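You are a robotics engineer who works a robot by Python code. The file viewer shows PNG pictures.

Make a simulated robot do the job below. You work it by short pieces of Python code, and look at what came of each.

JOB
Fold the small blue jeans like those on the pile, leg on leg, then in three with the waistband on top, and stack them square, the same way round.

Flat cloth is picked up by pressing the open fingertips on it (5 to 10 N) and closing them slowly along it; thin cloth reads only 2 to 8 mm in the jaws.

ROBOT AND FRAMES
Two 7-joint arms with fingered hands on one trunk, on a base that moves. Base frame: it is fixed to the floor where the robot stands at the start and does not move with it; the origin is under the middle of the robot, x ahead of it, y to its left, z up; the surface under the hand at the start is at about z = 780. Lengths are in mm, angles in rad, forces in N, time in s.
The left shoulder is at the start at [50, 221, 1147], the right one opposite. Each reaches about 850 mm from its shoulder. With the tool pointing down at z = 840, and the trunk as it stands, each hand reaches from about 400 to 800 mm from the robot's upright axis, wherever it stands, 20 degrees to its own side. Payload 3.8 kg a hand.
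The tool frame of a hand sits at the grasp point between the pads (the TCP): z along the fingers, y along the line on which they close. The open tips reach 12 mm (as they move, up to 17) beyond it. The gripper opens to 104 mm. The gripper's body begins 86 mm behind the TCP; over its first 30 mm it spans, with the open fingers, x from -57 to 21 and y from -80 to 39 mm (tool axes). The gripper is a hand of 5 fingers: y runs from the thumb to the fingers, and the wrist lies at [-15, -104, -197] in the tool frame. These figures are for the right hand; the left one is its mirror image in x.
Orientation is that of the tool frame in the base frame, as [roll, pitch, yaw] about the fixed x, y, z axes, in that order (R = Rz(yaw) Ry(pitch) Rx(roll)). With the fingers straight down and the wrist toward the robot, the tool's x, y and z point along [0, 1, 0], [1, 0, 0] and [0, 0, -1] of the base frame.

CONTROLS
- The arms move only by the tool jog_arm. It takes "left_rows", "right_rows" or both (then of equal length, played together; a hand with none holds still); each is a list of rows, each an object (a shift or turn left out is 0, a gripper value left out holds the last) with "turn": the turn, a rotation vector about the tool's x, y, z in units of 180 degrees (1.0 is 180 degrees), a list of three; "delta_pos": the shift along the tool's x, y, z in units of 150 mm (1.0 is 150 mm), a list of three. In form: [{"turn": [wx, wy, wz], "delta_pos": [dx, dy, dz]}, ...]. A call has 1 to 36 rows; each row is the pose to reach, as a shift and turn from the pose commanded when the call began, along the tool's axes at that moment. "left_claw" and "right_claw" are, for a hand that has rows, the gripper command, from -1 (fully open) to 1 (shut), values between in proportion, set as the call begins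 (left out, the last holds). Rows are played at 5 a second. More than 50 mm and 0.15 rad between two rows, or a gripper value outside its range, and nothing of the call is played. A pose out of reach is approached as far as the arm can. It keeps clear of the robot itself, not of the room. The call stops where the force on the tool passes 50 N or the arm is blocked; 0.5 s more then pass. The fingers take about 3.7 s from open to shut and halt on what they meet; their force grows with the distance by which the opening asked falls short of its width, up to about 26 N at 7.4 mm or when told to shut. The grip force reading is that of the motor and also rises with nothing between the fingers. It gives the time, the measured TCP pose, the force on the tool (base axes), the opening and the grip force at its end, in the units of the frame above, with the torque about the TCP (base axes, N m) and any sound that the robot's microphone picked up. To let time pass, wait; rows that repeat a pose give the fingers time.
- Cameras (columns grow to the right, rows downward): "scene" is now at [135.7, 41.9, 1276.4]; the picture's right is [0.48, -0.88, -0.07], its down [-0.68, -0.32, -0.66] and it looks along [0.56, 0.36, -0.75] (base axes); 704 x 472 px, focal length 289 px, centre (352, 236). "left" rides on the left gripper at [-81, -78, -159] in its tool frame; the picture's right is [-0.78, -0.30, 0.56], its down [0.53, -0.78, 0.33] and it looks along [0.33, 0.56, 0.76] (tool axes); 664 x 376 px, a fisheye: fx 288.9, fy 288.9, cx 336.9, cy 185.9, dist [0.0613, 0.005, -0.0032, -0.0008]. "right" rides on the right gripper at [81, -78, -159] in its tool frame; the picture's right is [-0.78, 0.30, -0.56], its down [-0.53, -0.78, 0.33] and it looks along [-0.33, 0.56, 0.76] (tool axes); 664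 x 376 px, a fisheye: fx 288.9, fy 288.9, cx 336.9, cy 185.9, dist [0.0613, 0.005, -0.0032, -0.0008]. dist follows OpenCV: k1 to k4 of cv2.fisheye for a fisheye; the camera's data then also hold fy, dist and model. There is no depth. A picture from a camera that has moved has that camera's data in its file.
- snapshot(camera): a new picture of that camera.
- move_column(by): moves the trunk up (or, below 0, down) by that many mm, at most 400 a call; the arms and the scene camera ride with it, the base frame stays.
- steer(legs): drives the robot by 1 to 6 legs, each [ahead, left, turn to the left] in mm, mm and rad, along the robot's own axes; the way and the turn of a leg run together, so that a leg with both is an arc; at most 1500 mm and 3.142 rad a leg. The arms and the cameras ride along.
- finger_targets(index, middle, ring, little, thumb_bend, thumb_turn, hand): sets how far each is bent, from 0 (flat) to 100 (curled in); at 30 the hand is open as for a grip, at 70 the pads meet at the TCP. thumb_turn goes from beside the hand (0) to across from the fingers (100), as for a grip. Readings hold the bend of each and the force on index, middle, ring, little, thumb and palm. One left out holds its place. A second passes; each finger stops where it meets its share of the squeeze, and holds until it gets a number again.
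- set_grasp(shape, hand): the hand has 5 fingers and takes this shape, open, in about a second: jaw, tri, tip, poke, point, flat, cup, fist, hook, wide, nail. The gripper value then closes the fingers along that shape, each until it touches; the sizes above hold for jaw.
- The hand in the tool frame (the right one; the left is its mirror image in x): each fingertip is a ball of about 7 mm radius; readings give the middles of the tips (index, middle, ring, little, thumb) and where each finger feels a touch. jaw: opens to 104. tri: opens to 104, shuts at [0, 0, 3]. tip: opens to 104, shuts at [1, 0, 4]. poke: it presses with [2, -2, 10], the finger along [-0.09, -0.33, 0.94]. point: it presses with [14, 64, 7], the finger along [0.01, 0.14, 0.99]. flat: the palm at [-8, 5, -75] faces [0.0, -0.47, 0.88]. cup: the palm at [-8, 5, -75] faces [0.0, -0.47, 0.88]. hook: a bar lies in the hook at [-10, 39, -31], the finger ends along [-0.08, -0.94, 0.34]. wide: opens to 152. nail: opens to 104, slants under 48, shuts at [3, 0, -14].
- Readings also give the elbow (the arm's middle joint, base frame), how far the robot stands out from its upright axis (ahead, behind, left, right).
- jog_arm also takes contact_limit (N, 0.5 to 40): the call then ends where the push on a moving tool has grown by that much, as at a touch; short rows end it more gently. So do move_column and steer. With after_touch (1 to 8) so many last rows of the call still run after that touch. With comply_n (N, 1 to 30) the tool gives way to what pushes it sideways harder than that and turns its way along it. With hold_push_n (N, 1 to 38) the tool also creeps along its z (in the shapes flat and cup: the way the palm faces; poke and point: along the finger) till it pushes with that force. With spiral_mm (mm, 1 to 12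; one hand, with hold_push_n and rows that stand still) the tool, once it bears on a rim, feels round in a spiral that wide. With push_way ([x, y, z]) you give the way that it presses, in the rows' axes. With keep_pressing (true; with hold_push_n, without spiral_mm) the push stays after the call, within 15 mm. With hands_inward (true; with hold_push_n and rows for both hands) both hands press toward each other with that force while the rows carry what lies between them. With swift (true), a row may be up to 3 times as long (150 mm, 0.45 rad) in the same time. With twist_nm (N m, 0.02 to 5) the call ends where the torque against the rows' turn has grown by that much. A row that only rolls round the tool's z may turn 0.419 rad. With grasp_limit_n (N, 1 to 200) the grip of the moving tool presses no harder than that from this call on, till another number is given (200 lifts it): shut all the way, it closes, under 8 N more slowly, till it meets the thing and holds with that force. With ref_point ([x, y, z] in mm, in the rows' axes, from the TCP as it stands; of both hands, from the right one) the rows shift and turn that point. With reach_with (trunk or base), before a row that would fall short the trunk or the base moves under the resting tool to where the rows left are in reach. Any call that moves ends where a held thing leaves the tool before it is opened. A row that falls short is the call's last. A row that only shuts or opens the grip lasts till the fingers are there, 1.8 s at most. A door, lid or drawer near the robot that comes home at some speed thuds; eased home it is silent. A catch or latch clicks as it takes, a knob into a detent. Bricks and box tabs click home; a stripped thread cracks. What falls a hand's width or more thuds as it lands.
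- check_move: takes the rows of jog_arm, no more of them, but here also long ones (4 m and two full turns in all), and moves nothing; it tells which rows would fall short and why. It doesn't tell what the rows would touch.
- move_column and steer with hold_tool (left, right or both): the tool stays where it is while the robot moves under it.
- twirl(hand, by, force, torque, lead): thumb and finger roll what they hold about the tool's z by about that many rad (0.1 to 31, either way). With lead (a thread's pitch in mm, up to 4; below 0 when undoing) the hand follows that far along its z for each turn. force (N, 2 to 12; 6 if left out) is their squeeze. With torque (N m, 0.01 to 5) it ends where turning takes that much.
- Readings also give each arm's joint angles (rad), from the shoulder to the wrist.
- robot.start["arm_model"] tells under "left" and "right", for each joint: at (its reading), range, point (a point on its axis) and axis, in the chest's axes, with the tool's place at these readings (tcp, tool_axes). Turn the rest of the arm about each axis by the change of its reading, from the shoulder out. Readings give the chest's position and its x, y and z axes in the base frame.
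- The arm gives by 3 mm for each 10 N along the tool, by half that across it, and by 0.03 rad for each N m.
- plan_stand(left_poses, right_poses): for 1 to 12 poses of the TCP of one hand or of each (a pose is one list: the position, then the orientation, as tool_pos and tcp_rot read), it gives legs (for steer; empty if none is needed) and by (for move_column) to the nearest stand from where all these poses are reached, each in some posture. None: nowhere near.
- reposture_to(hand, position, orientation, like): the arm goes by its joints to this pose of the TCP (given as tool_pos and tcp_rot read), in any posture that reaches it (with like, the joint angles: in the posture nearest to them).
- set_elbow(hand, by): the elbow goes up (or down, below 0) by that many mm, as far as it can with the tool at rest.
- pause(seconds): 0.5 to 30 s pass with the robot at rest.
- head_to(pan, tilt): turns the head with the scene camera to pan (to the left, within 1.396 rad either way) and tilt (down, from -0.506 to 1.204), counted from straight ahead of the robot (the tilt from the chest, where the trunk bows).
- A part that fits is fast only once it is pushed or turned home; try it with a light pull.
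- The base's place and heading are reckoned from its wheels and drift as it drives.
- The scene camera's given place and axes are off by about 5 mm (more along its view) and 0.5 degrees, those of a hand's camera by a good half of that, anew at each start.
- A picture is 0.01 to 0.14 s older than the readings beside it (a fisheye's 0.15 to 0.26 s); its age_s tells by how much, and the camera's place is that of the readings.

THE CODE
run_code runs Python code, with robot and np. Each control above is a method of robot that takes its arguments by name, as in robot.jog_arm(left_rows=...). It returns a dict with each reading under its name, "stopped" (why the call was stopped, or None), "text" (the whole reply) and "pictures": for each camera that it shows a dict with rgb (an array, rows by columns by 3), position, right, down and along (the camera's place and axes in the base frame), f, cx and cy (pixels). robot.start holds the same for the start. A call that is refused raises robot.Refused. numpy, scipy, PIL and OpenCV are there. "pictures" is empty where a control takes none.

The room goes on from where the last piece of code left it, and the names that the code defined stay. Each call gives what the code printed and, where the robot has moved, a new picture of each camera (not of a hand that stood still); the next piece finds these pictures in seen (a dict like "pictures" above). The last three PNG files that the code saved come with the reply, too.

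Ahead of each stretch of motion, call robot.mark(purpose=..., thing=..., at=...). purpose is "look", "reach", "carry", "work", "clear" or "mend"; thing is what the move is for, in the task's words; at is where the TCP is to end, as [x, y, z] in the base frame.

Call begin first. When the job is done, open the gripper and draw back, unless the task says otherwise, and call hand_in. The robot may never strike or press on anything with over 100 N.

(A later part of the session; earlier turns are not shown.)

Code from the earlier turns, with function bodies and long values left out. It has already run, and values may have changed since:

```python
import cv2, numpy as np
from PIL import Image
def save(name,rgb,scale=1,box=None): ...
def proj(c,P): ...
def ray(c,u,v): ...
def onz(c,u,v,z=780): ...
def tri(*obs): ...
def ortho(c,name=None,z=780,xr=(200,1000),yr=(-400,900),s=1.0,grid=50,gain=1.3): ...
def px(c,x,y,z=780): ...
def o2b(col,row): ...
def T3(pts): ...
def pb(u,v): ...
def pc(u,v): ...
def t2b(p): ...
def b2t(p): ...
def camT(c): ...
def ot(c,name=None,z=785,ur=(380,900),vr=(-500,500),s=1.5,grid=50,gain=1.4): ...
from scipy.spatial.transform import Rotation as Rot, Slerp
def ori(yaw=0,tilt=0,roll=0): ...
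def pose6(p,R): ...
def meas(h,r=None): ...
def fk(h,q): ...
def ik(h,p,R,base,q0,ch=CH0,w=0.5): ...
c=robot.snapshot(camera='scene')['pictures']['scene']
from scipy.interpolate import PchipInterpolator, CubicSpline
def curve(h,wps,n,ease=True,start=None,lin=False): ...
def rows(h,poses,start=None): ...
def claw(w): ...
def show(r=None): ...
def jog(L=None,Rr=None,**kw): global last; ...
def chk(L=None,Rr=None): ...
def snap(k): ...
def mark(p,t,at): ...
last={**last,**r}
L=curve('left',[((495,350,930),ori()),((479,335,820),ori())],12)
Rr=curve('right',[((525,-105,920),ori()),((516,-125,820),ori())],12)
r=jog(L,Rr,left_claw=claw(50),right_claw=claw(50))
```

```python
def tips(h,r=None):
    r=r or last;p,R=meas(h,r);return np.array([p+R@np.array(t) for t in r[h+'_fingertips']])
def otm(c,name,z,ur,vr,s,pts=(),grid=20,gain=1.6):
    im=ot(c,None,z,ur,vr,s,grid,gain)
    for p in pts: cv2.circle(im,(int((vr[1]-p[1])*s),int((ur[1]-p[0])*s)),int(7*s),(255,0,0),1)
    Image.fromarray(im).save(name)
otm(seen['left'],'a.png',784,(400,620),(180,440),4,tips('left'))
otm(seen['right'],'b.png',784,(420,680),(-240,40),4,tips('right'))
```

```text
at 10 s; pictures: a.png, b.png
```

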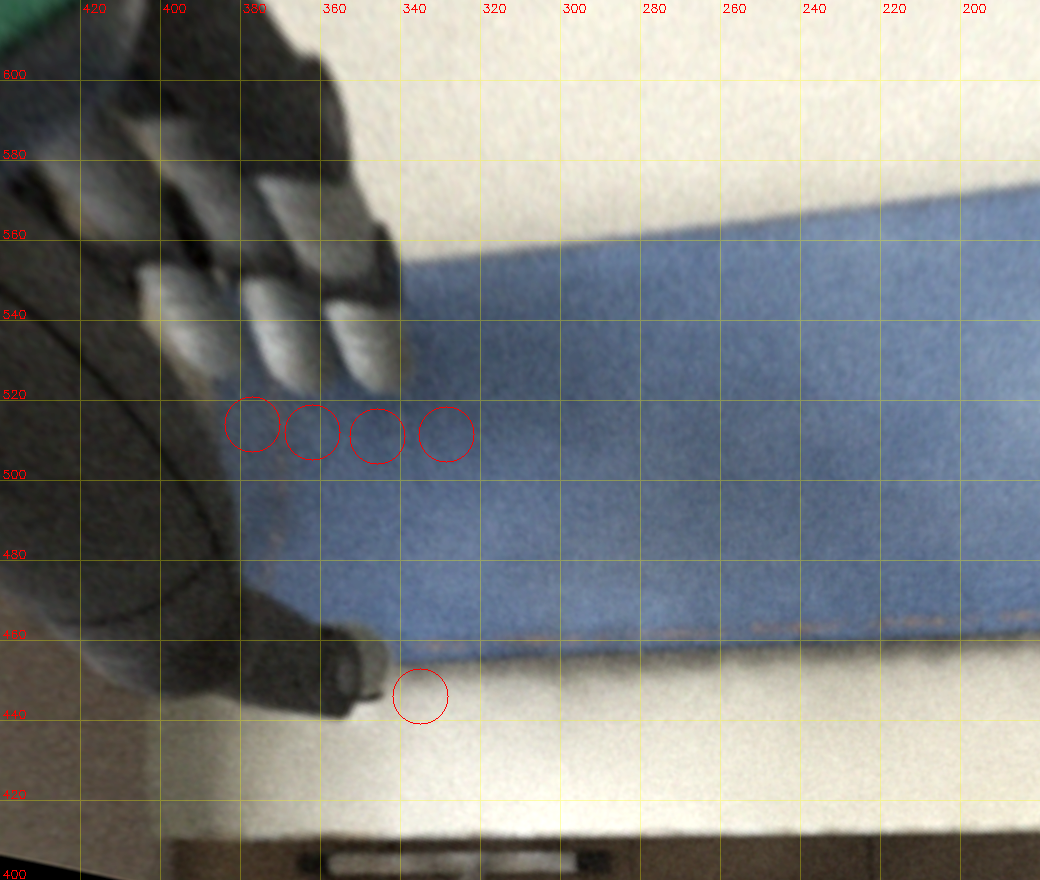

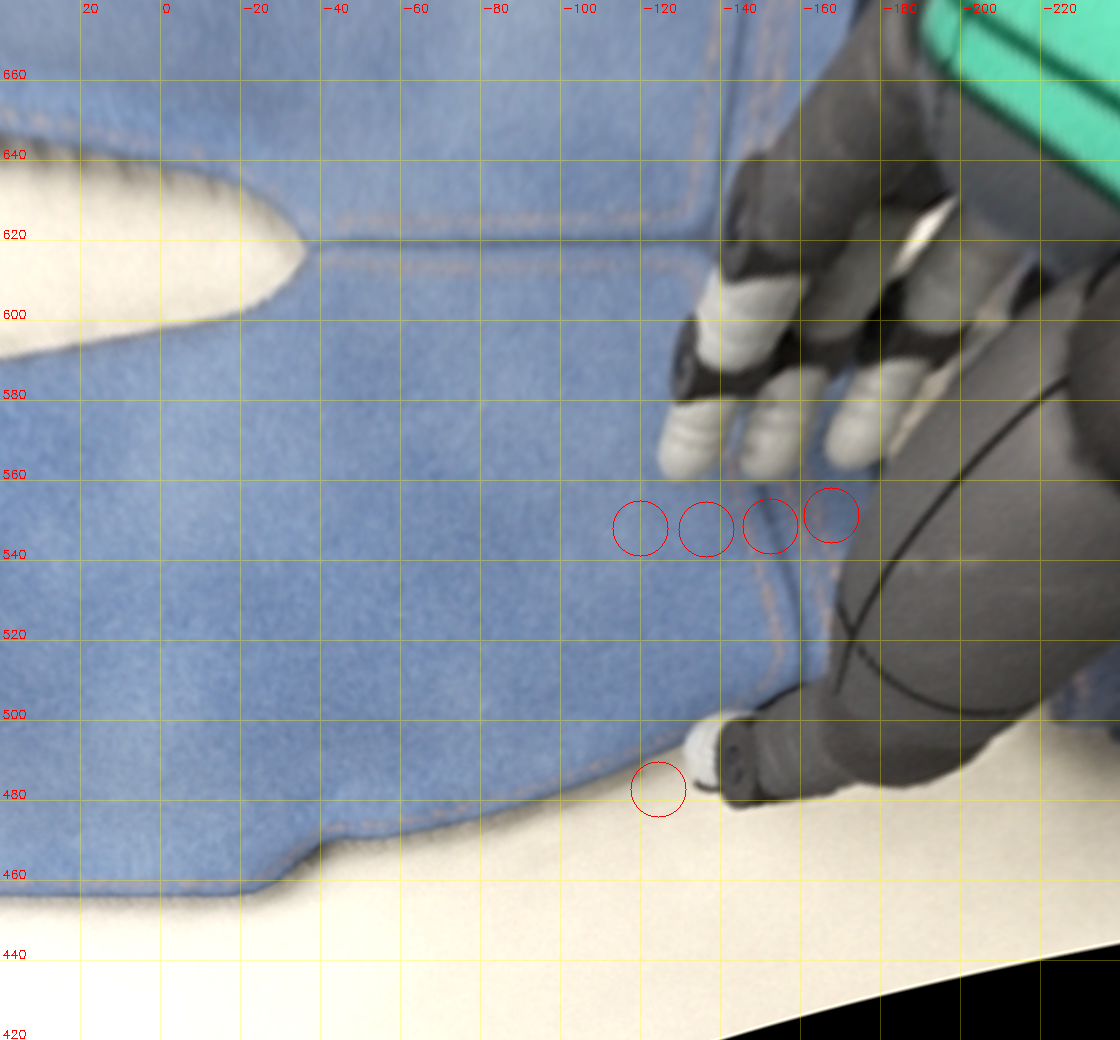

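```python
mark('reach','near leg of the jeans',(479,335,792))
def down(h,dz,nmove,nhold):
    p,R=meas(h);return [(p-[0,0,dz*min(1,(i+1)/nmove)],R) for i in range(nmove+nhold)]
r=jog(down('left',12,3,7),down('right',12,3,7),hold_push_n=7)
print(r['text'])
```

```text
t 12.6 stopped: None
left p [479.15 334.74 792.4 ] z [ 0.01 -0.   -1.  ] y [1.   0.   0.01] F [-1.1  0.8  7.8] w 49.6 ff [0.0, 0.1, 0.0, 0.0, 0.1, 0.0] elbow [ 51.41 416.74 974.  ] q [-0.581, 0.744, 0.422, 2.347, 0.642, -1.044, 0.314]
right p [ 517.18 -124.9   788.9 ] z [ 0.01 -0.   -1.  ] y [ 1.   -0.    0.01] F [-0.35 -0.41  7.6 ] w 49.2 ff [0.0, 0.1, 0.0, 0.1, 0.3, 0.0] elbow [ 349.56 -449.98 1077.2 ] q [1.393, 0.927, -1.831, 2.299, -2.747, 1.312, -1.511]
time: 12.6
left_tool_pos: [345.3, 471.6, 792.4]
left_tcp_rot: [3.129, 0.004, 1.903]
left_force: [-1.3, 0.4, 7.8]
left_mean force: [-0.59, 0.32, 4.58]
left_torque: [0.05, -0.26, -0.01]
left_gripper_width: 49.6
left_finger_force: 0.0
left_shape: jaw
left_bend: [51.0, 51.0, 51.0, 51.0, 51.0, 100.0]
left_finger forces: [0.0, 0.1, 0.0, 0.0, 0.1, 0.0]
left_fingertips: [[-6.6, 32.0, 4.0], [10.7, 31.6, 3.6], [26.8, 32.7, 0.3], [41.9, 34.8, -12.3], [0.1, -33.4, 3.5]]
left_joint angles: [-0.581, 0.744, 0.422, 2.347, 0.642, -1.044, 0.314]
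left_elbow: [-86.0, 411.0, 974.0]
right_tool_pos: [529.8, 48.9, 788.9]
right_tcp_rot: [3.131, 0.0, 1.899]
right_force: [-0.2, -0.5, 7.6]
right_mean force: [0.01, -0.07, 3.21]
right_torque: [0.04, -0.25, -0.01]
right_gripper_width: 49.2
right_finger_force: 0.1
right_shape: jaw
right_bend: [51.0, 51.0, 51.0, 51.0, 51.0, 100.0]
right_finger forces: [0.0, 0.1, 0.0, 0.1, 0.3, 0.0]
right_fingertips: [[5.3, 31.7, 4.0], [-11.4, 31.4, 3.5], [-27.3, 32.1, 0.1], [-42.6, 35.0, -12.5], [0.7, -33.5, 2.4]]
right_joint angles: [1.393, 0.927, -1.831, 2.299, -2.747, 1.312, -1.511]
right_elbow: [476.2, -312.9, 1077.2]
left joints allow a turn about the tool's z of: [3.665, -1.92]
right joints allow a turn about the tool's z of: [5.236, -1.047]
trunk travel left (down, up): [-225.0, 231.0]
robot x, y, heading: [115.0, 24.4, 0.327]
stands out: [470.0, 390.0, 500.0, 500.0]
chest position: [122.1, 29.1, 1151.9]
chest axes: [[0.9383, 0.3161, -0.14], [-0.3192, 0.9477, 0.0003], [0.1327, 0.0444, 0.9902]]
head pan, tilt: [0.0, 0.801]
at 13 s; pictures: scene, right, left
```

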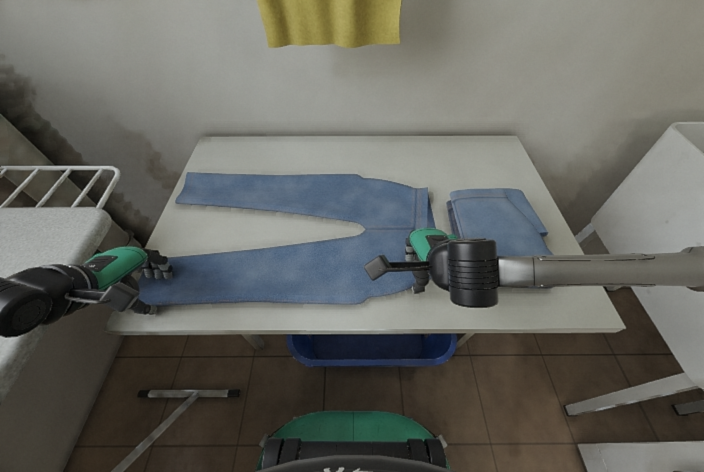

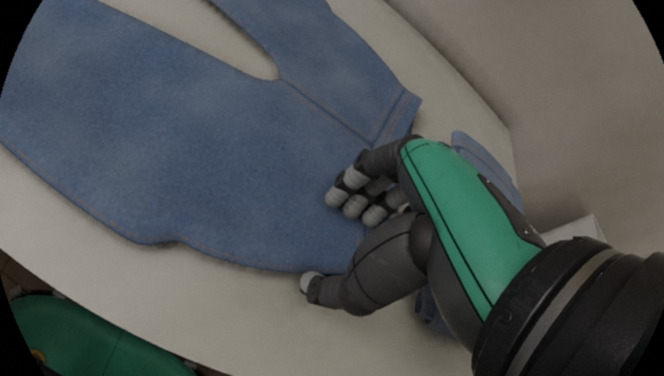

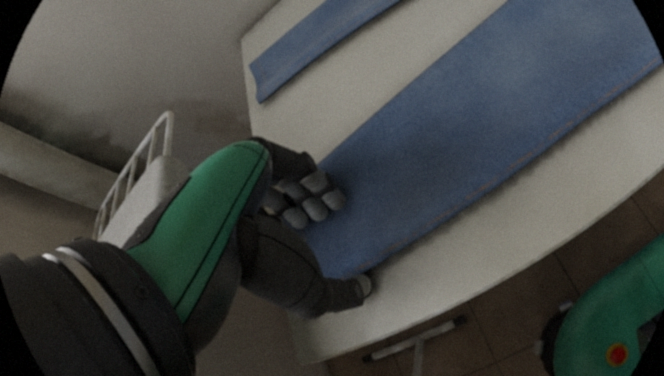

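```python
mark('work','pinch the near leg of the jeans',(499,335,792))
def sweep(h,d,nmove,nhold,R1=None):
    p,R=meas(h);out=[]
    for i in range(nmove+nhold):
        out.append((p+np.array(d)*min(1,(i+1)/nmove),R if R1 is None else R1))
    return out
r=jog(sweep('left',(20,0,0),9,4,ori(0,2)),sweep('right',(20,0,0),9,4,ori(0,2)),left_claw=1,right_claw=1,hold_push_n=7)
print(r['left_fingertips'],r['right_fingertips'],r['left_finger_force'],r['right_finger_force'],r['left_torque'],r['right_torque'])
save('a.png',snap('left')['rgb'],4,(220,120,460,340));save('b.png',snap('right')['rgb'],4,(210,120,450,340))
```

```text
t 15.6 stopped: None
left p [499.14 335.1  792.6 ] z [ 0.03  0.01 -1.  ] y [1.   0.   0.03] F [-0.63  0.    6.7 ] w 0.0 ff [0.0, 0.1, 0.0, 0.1, 0.0, 0.0] elbow [ 68.8  421.27 968.  ] q [-0.497, 0.773, 0.361, 2.304, 0.621, -1.047, 0.335]
right p [ 536.77 -122.92  790.  ] z [ 0.03  0.   -1.  ] y [1.   0.   0.03] F [0.36 2.31 6.3 ] w 0.0 ff [0.0, 0.0, 0.1, 0.0, 0.0, 0.1] elbow [ 353.83 -446.15 1076.8 ] q [1.4, 0.909, -1.817, 2.248, -2.742, 1.281, -1.527]
[[-6.6, 3.4, 4.2], [9.9, 3.6, 2.4], [26.7, -1.2, 0.9], [42.5, 2.4, -11.3], [0.3, -11.7, 3.8]] [[6.3, 3.1, 4.2], [-10.2, 3.5, 4.0], [-28.2, 0.2, 1.1], [-43.6, 2.8, -12.7], [0.8, -11.7, 3.5]] 25.7 26.5 [-0.07, -0.07, -0.03] [0.03, 0.01, 0.05]
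at 16 s; pictures: scene, right, left, a.png, b.png
```

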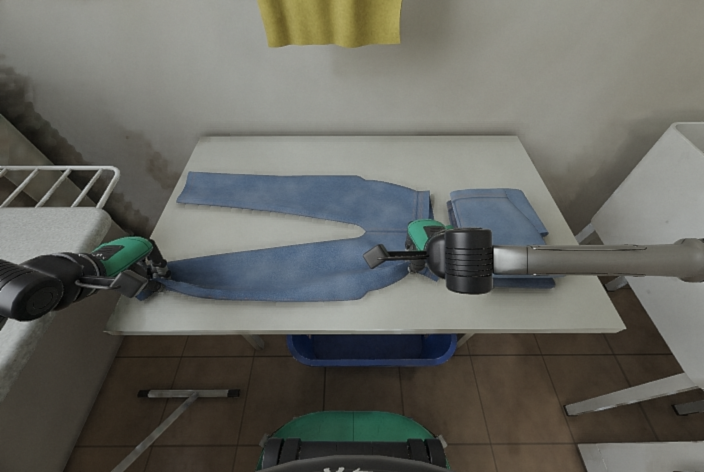

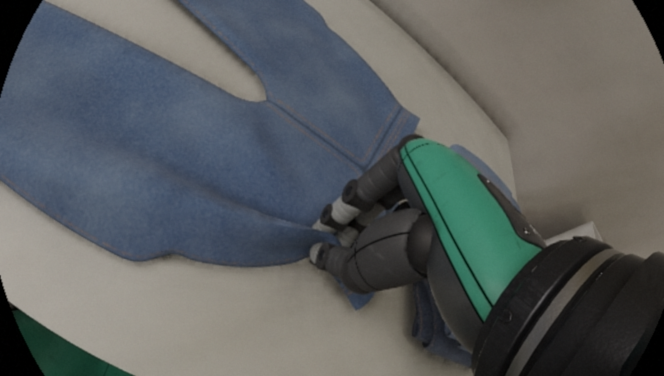

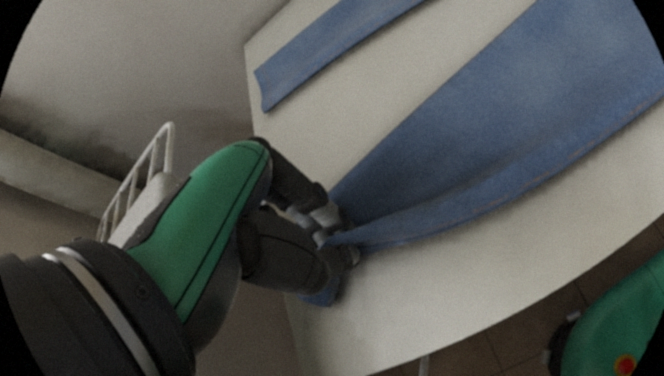

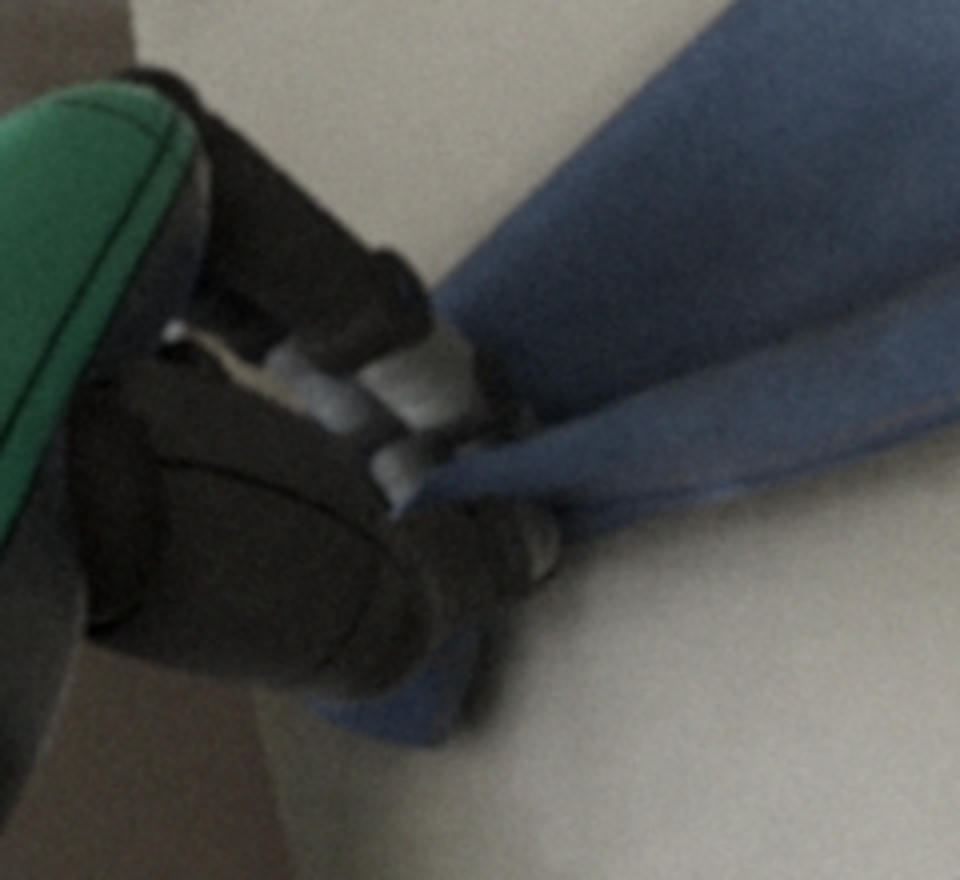

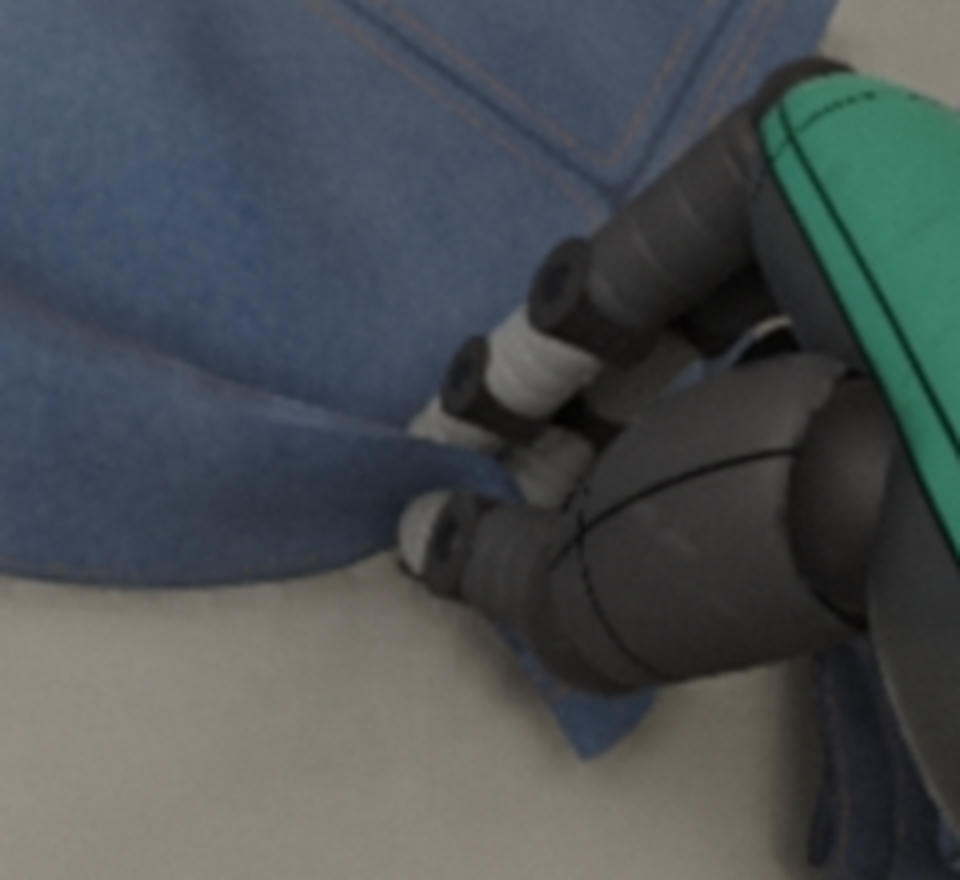

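```python
mark('work','fold leg on leg',(560,335,860))
L=curve('left',[((508,335,825),ori(0,0)),((555,335,868),ori(0,-4))],9)
Rr=curve('right',[((544,-124,820),ori(0,0)),((574,-125,853),ori(0,-4))],9)
r=jog(L,Rr)
save('a.png',snap('scene')['rgb'],3,(80,120,600,350))
```

```text
t 18.0 stopped: None
left p [555.53 334.98 864.3 ] z [-0.07  0.   -1.  ] y [ 1.   -0.01 -0.07] F [ 0.02 -1.17 -0.5 ] w 0.0 ff [0.0, 0.1, 0.0, 0.0, 0.1, 0.0] elbow [163.09 463.15 999.  ] q [-0.084, 1.03, 0.208, 2.185, 0.864, -1.3, 0.433]
right p [ 574.35 -125.82  849.5 ] z [-0.07 -0.   -1.  ] y [ 1.    0.   -0.07] F [ 0.04  1.36 -0.6 ] w 0.0 ff [0.0, 0.1, 0.0, 0.0, 0.0, 0.0] elbow [ 366.43 -443.27 1108.1 ] q [1.541, 0.895, -1.684, 2.162, -2.372, 1.299, -1.737]
at 19 s; pictures: scene, right, left, a.png
```

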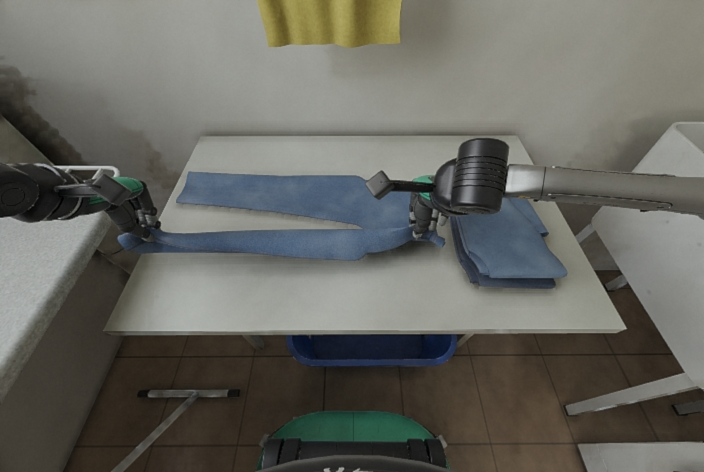

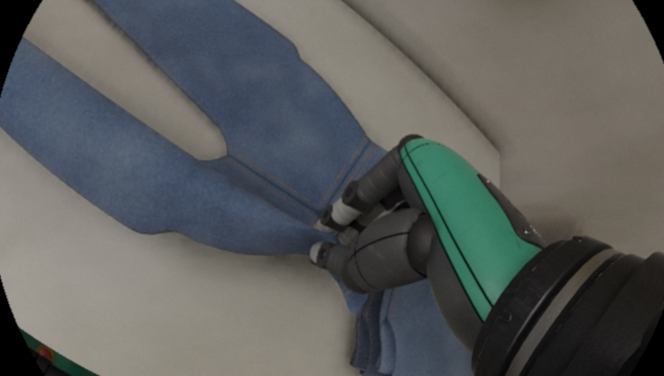

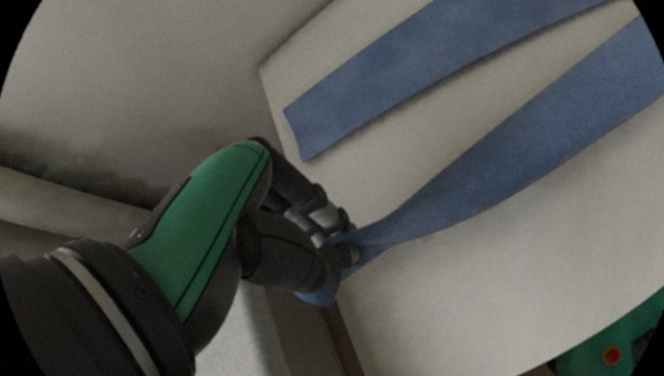

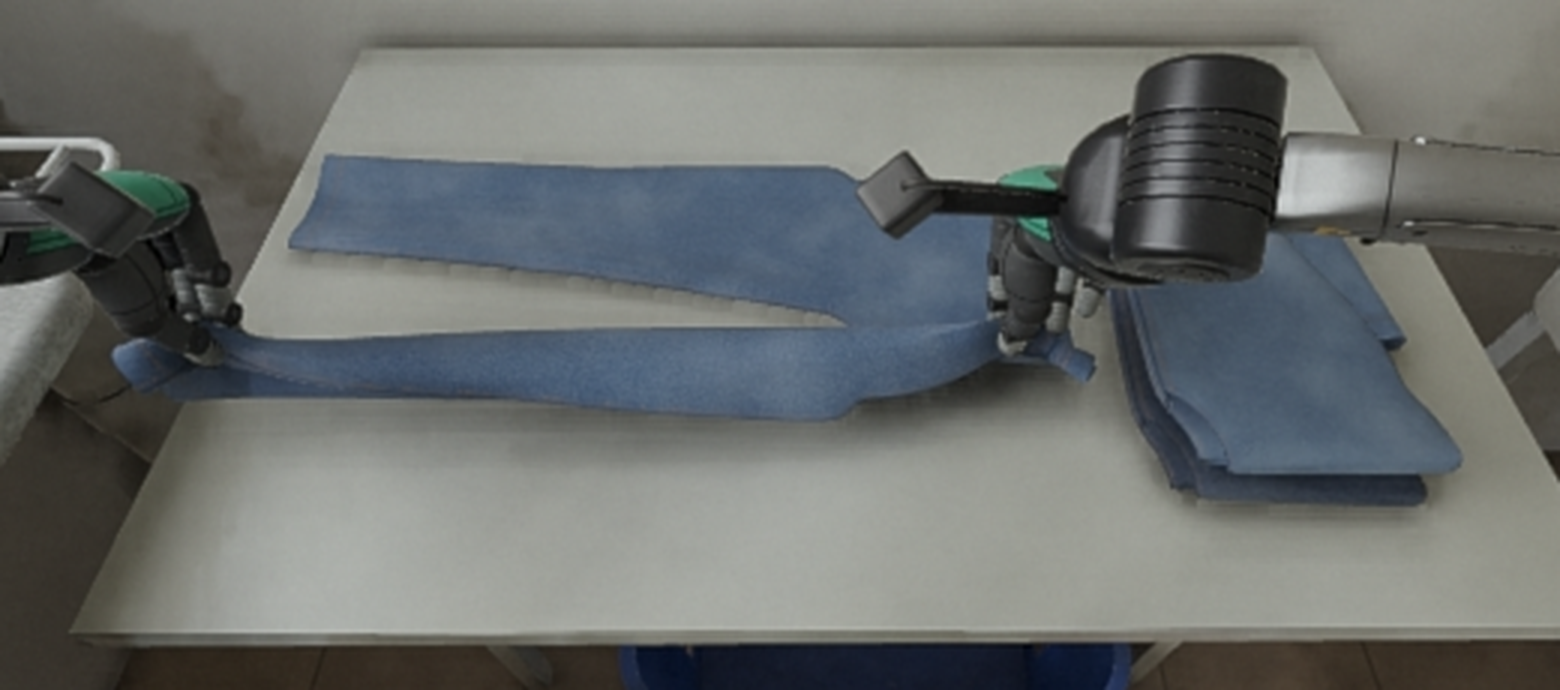

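```python
s_,r_,l_=snap('scene'),snap('right'),snap('left')
save('a.png',r_['rgb'],3,(0,60,420,340));save('b.png',l_['rgb'],3,(240,0,664,330))
def triT(*o):
    p,e=tri(*o);return b2t(p),np.round(e,1)
print('hip corner',triT((s_,80+832/3,120+418/3),(r_,143,234)))
print('hip notch',triT((s_,80+858/3,120+399/3),(r_,176,233)))
print('waist corner',triT((s_,80+1088/3,120+379/3),(r_,354,314)))
ot(r_,'c.png',z=782)
```

```text
hip corner (array([519.51, -22.95, 837.49]), array([0.9, 0.9]))
hip notch (array([529.3 , -38.55, 842.52]), array([1.3, 1.3]))
waist corner (array([ 536.46, -168.25,  848.08]), array([3.5, 3.5]))
at 19 s; pictures: a.png, b.png, c.png
```

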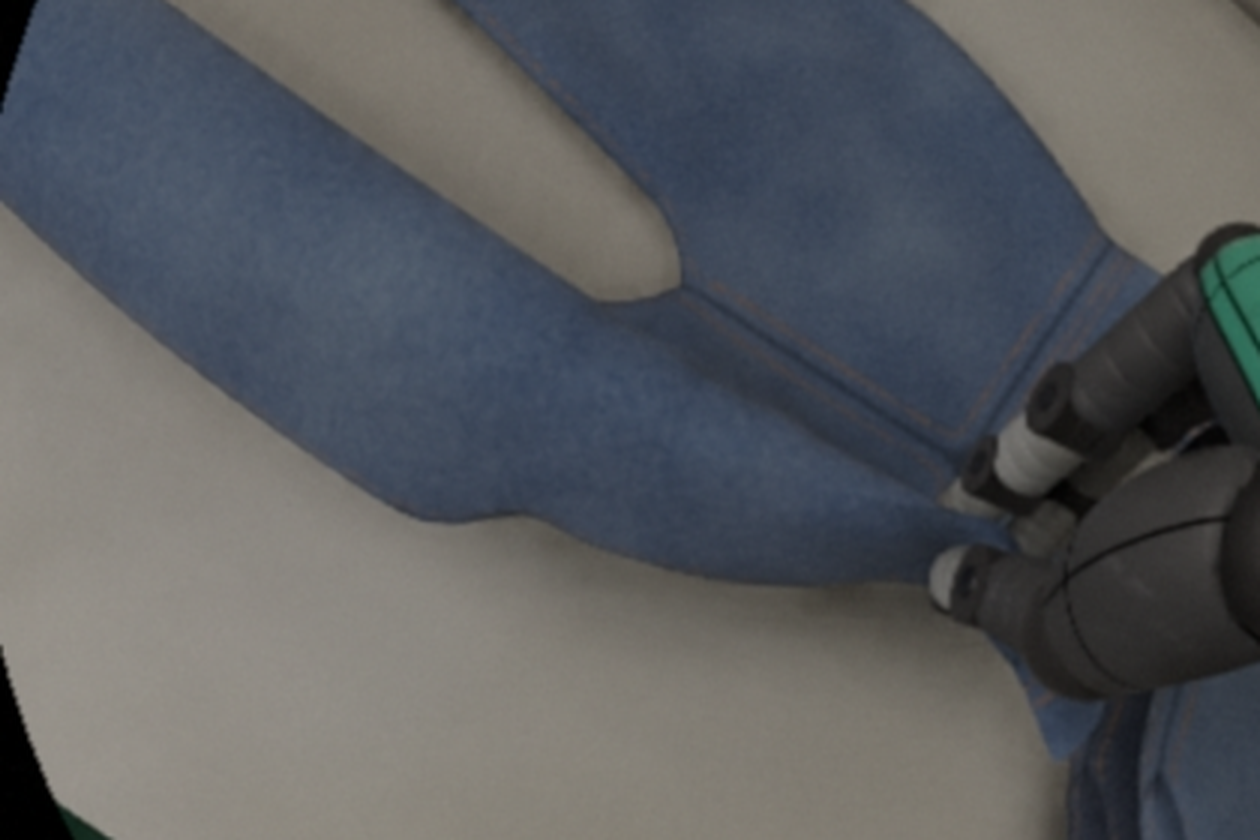

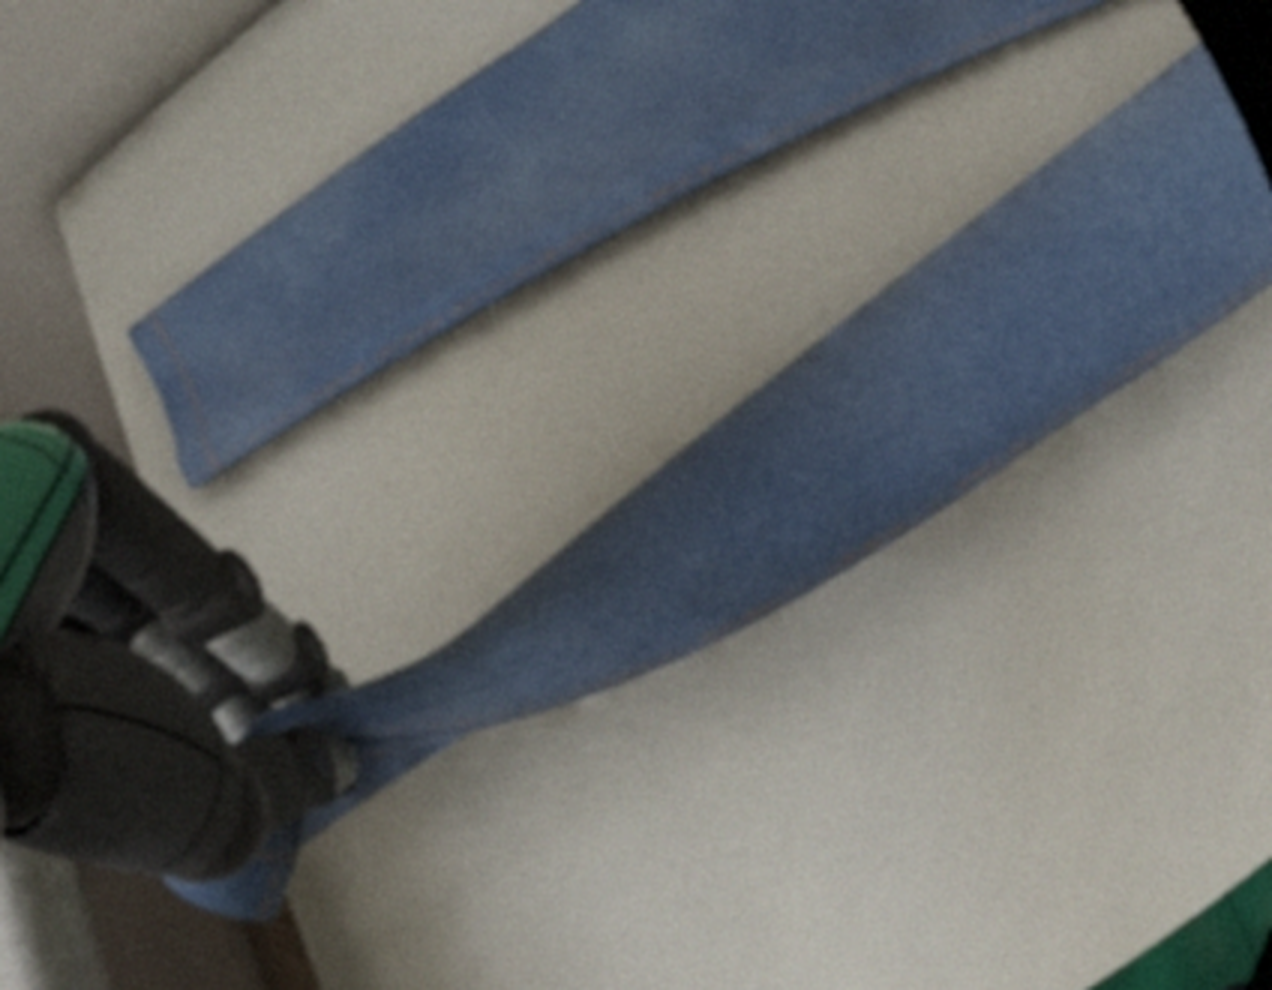

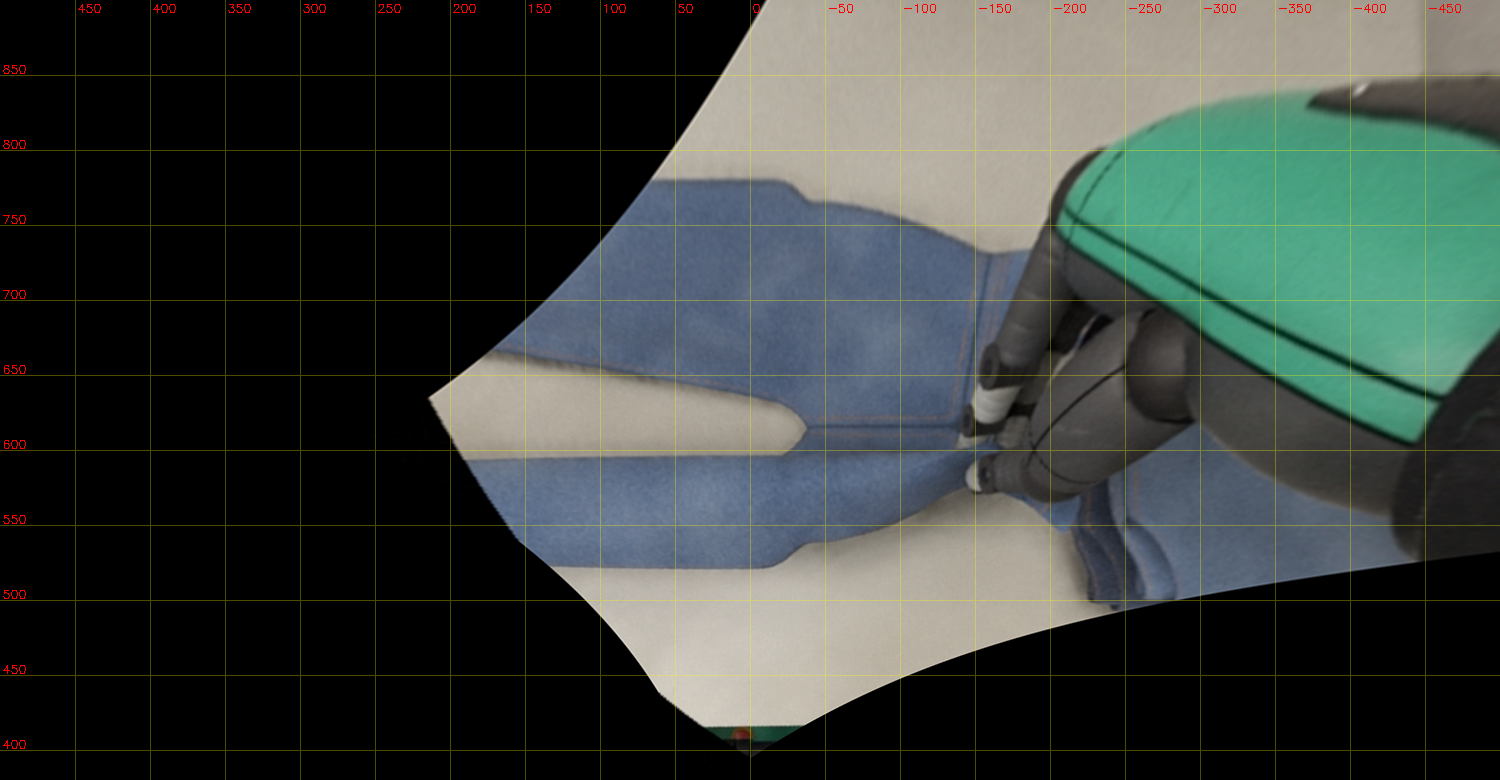

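```python
mark('work','fold leg on leg',(736,333,812))
L=curve('left',[((620,334,884),ori(0,-10)),((690,333,866),ori(0,-18)),((724,333,835),ori(0,-24)),((738,333,812),ori(0,-28))],16)
Rr=curve('right',[((616,-124,862),ori(0,-10)),((660,-124,849),ori(0,-18)),((681,-124,827),ori(0,-24)),((690,-124,810),ori(0,-28))],16)
chk(L,Rr)
r=jog(L,Rr)
save('a.png',snap('scene')['rgb'],3,(80,100,600,330))
save('b.png',snap('right')['rgb'],3,(0,40,460,376));save('c.png',snap('left')['rgb'],3,(204,40,664,376))
```

```text
every row is in reach
left fingertips at the last pose, as now bent (base frame): [[594.0, 549.0, 806.0], [587.0, 565.0, 808.0], [580.0, 579.0, 811.0], [584.0, 596.0, 821.0], [581.0, 551.0, 813.0]]
right fingertips at the last pose, as now bent (base frame): [[693.0, 110.0, 804.0], [697.0, 94.0, 804.0], [702.0, 78.0, 809.0], [714.0, 66.0, 819.0], [682.0, 102.0, 812.0]]
t 22.3 stopped: None
left p [737.51 333.5  810.8 ] z [-0.48 -0.   -0.88] y [ 0.88  0.   -0.48] F [-1.69 -2.17 -0.3 ] w 0.0 ff [0.0, 0.0, 0.1, 0.0, 0.0, 0.0] elbow [ 410.63  326.86 1035.1 ] q [1.187, 0.473, -0.585, 0.733, 0.737, -1.487, -0.005]
right p [ 689.44 -124.54  809.6 ] z [-0.47  0.01 -0.88] y [ 0.88 -0.   -0.47] F [ 0.23  1.61 -0.2 ] w 0.0 ff [0.0, 0.0, 0.1, 0.1, 0.1, 0.1] elbow [ 433.33 -336.77 1091.  ] q [1.508, 0.461, -1.588, 1.197, -1.806, 1.29, -2.368]
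at 22 s; pictures: scene, right, left, a.png, b.png, c.png
```

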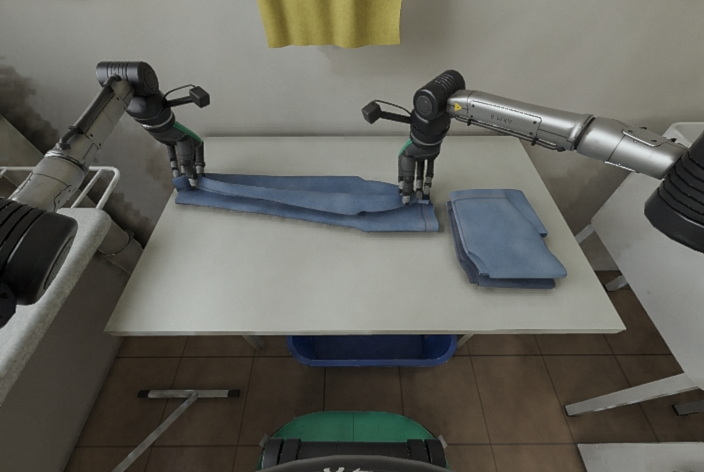

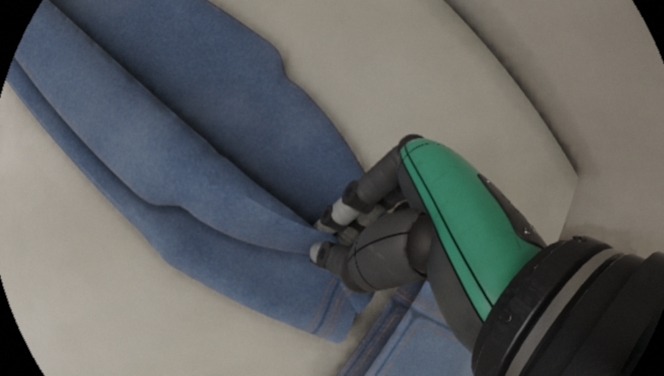

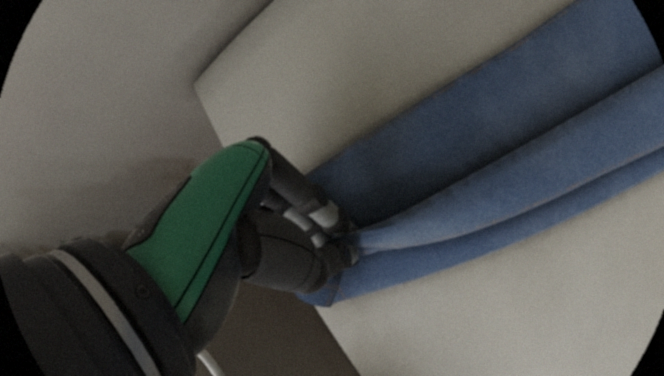

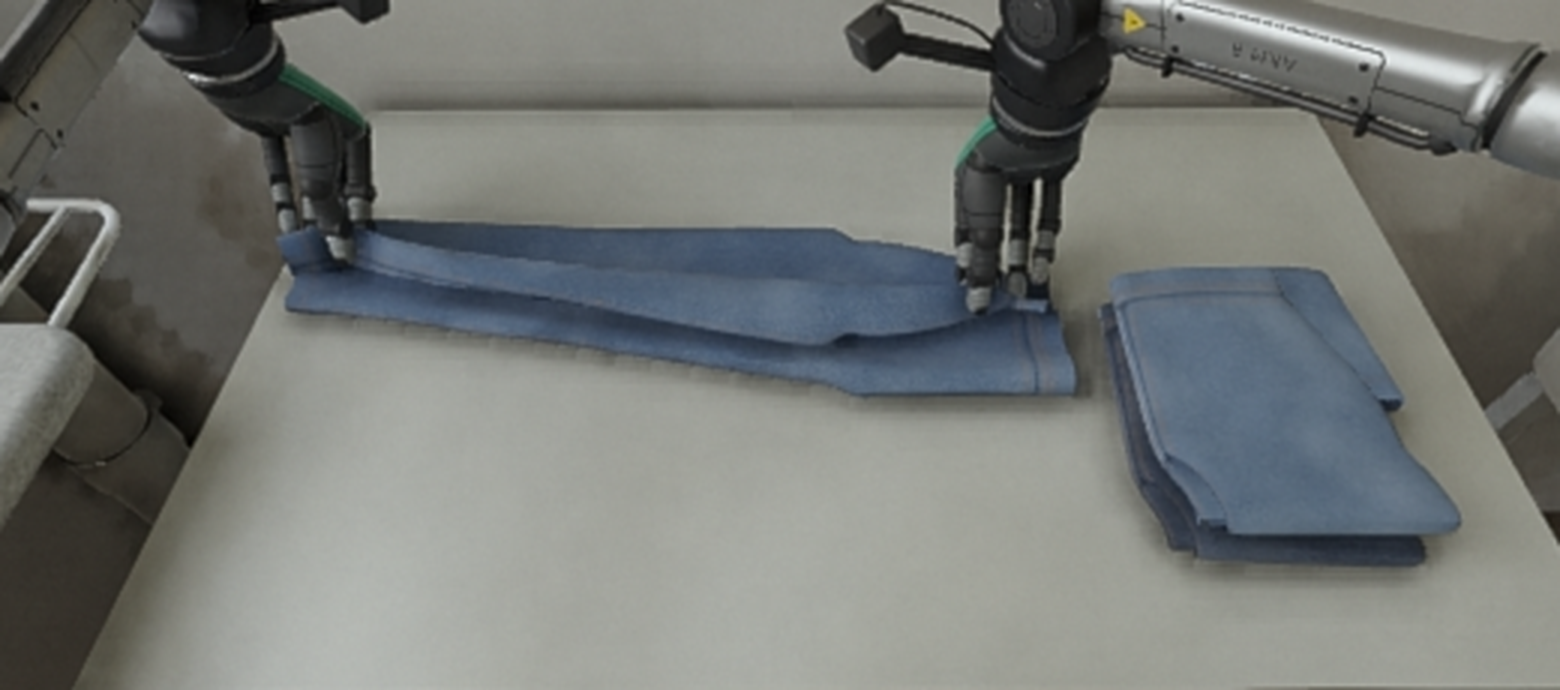

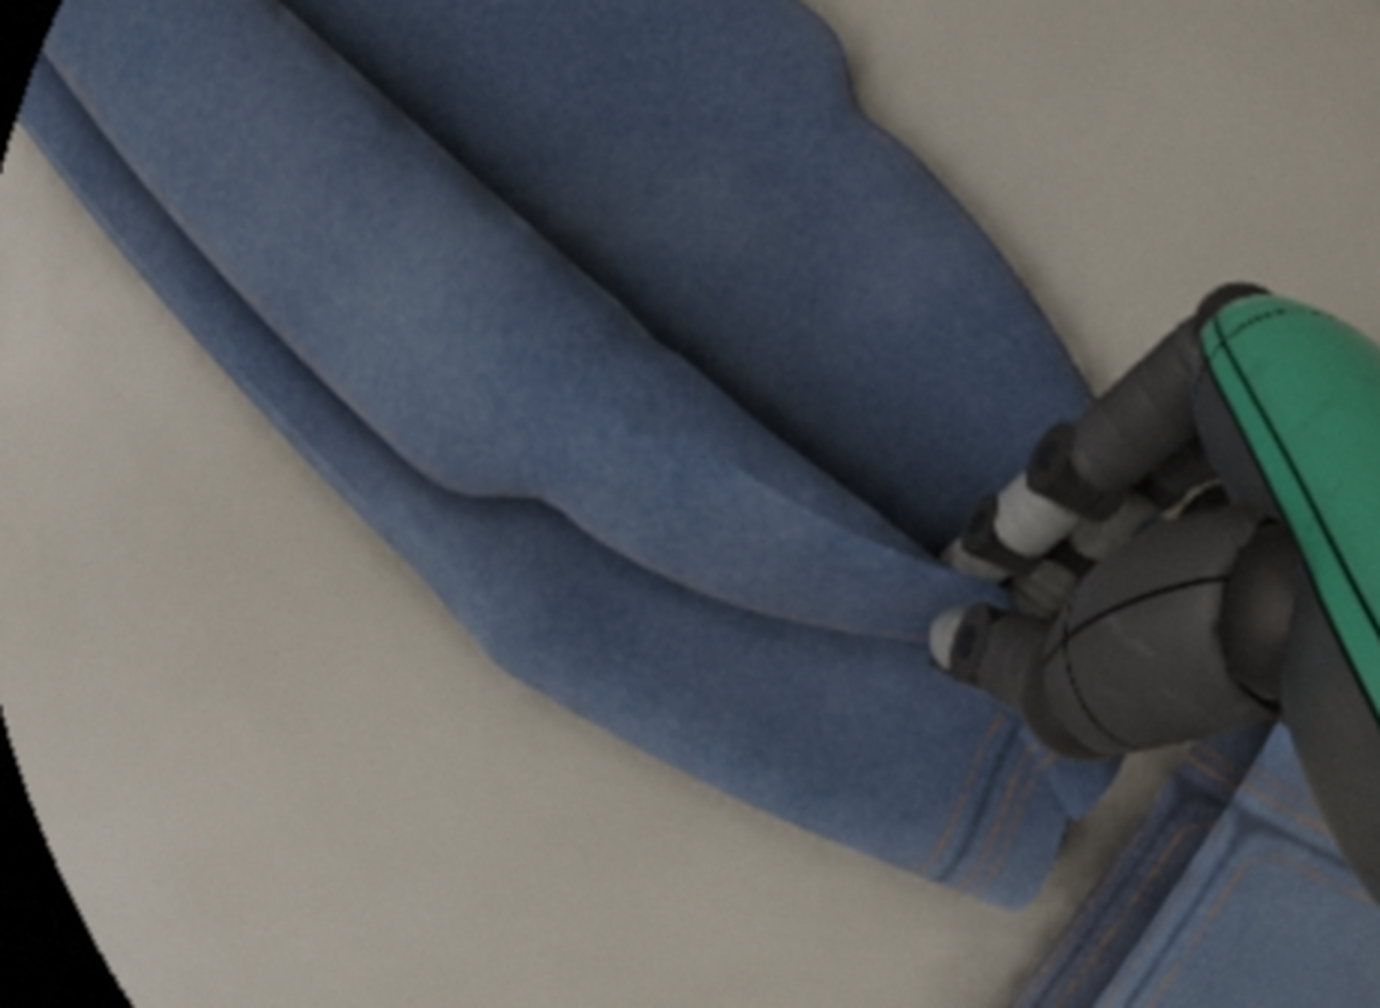

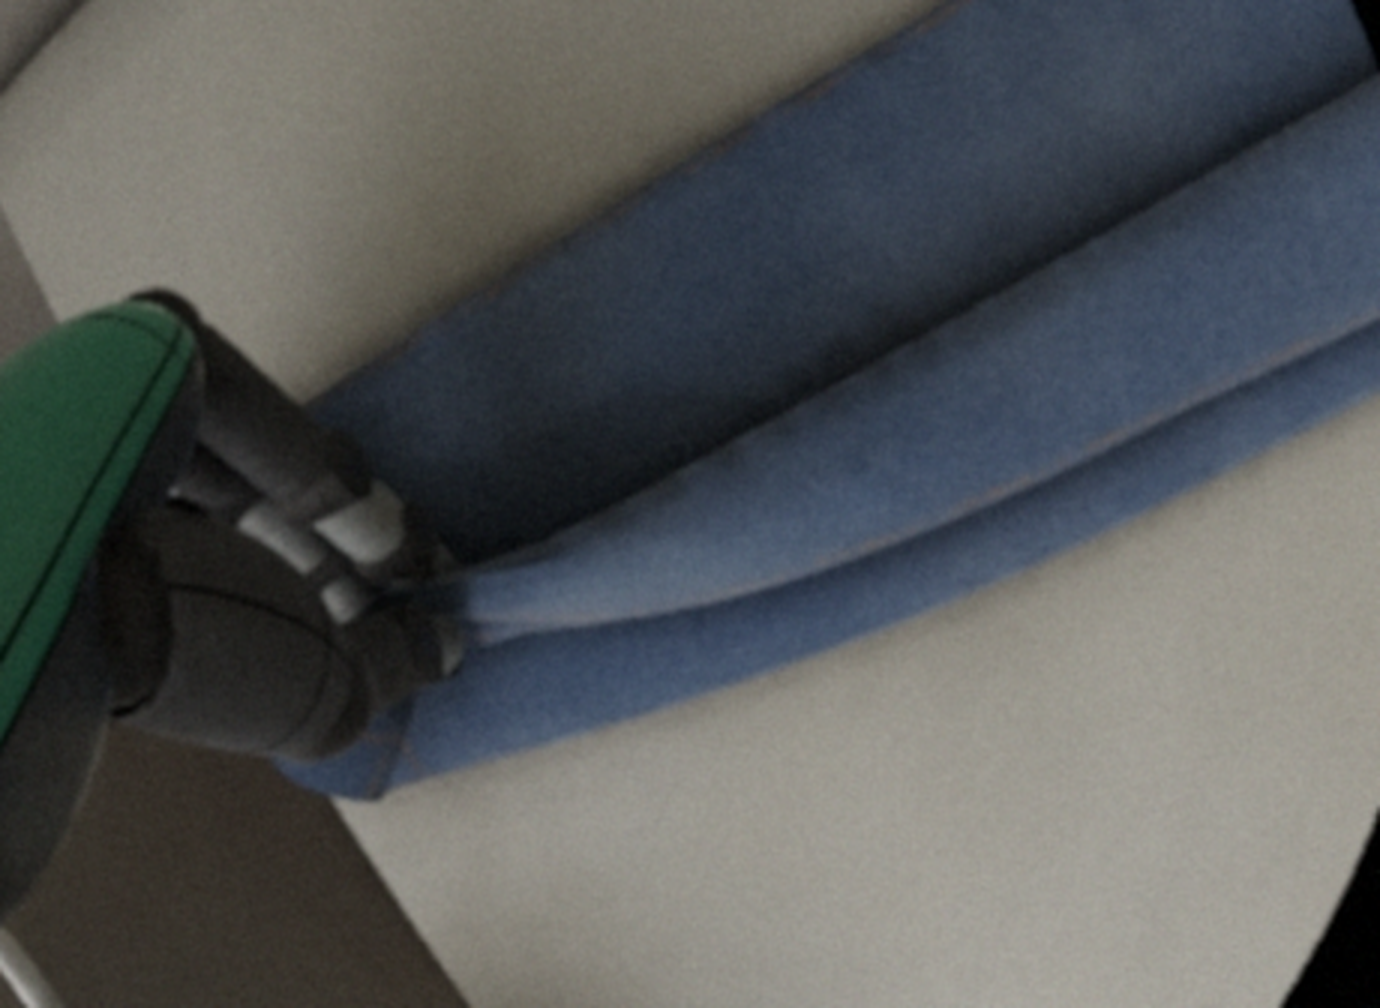

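```python
mark('work','fold leg on leg: stroke the edge flat',(805,333,812))
L=curve('left',[((757,333,811),ori(0,-12)),((785,333,810),ori(0,-6)),((805,333,812),ori(0,-3))],13,ease=False)
Rr=curve('right',[((709,-124,810),ori(0,-12)),((740,-122,809),ori(0,-6)),((762,-120,811),ori(0,-3))],13,ease=False)
chk(L,Rr)
r=jog(L,Rr,left_claw=claw(36),right_claw=claw(36))
save('a.png',snap('scene')['rgb'],3,(80,100,600,330))
```

```text
every row is in reach
left fingertips at the last pose, as now bent (base frame): [[659.0, 571.0, 808.0], [651.0, 587.0, 810.0], [645.0, 601.0, 812.0], [643.0, 616.0, 825.0], [645.0, 572.0, 810.0]]
right fingertips at the last pose, as now bent (base frame): [[762.0, 139.0, 807.0], [766.0, 123.0, 807.0], [769.0, 106.0, 811.0], [777.0, 92.0, 823.0], [749.0, 129.0, 809.0]]
t 25.6 stopped: None
left p [804.99 333.07 812.4 ] z [-0.05 -0.   -1.  ] y [ 1.    0.   -0.05] F [-0.1  -0.28 -0.1 ] w 37.0 ff [0.0, 0.0, 0.0, 0.1, 0.0, 0.0] elbow [ 382.05  344.96 1000.9 ] q [1.014, 0.536, -0.499, 0.965, 0.682, -1.089, 0.063]
right p [ 762.55 -120.86  811.6 ] z [-0.05 -0.01 -1.  ] y [ 1.    0.   -0.05] F [ 0.06 -0.13 -0.1 ] w 37.0 ff [0.0, 0.0, 0.1, 0.1, 0.0, 0.1] elbow [ 428.03 -348.91 1089.1 ] q [1.503, 0.503, -1.648, 1.304, -2.222, 0.986, -2.119]
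at 26 s; pictures: scene, right, left, a.png
```

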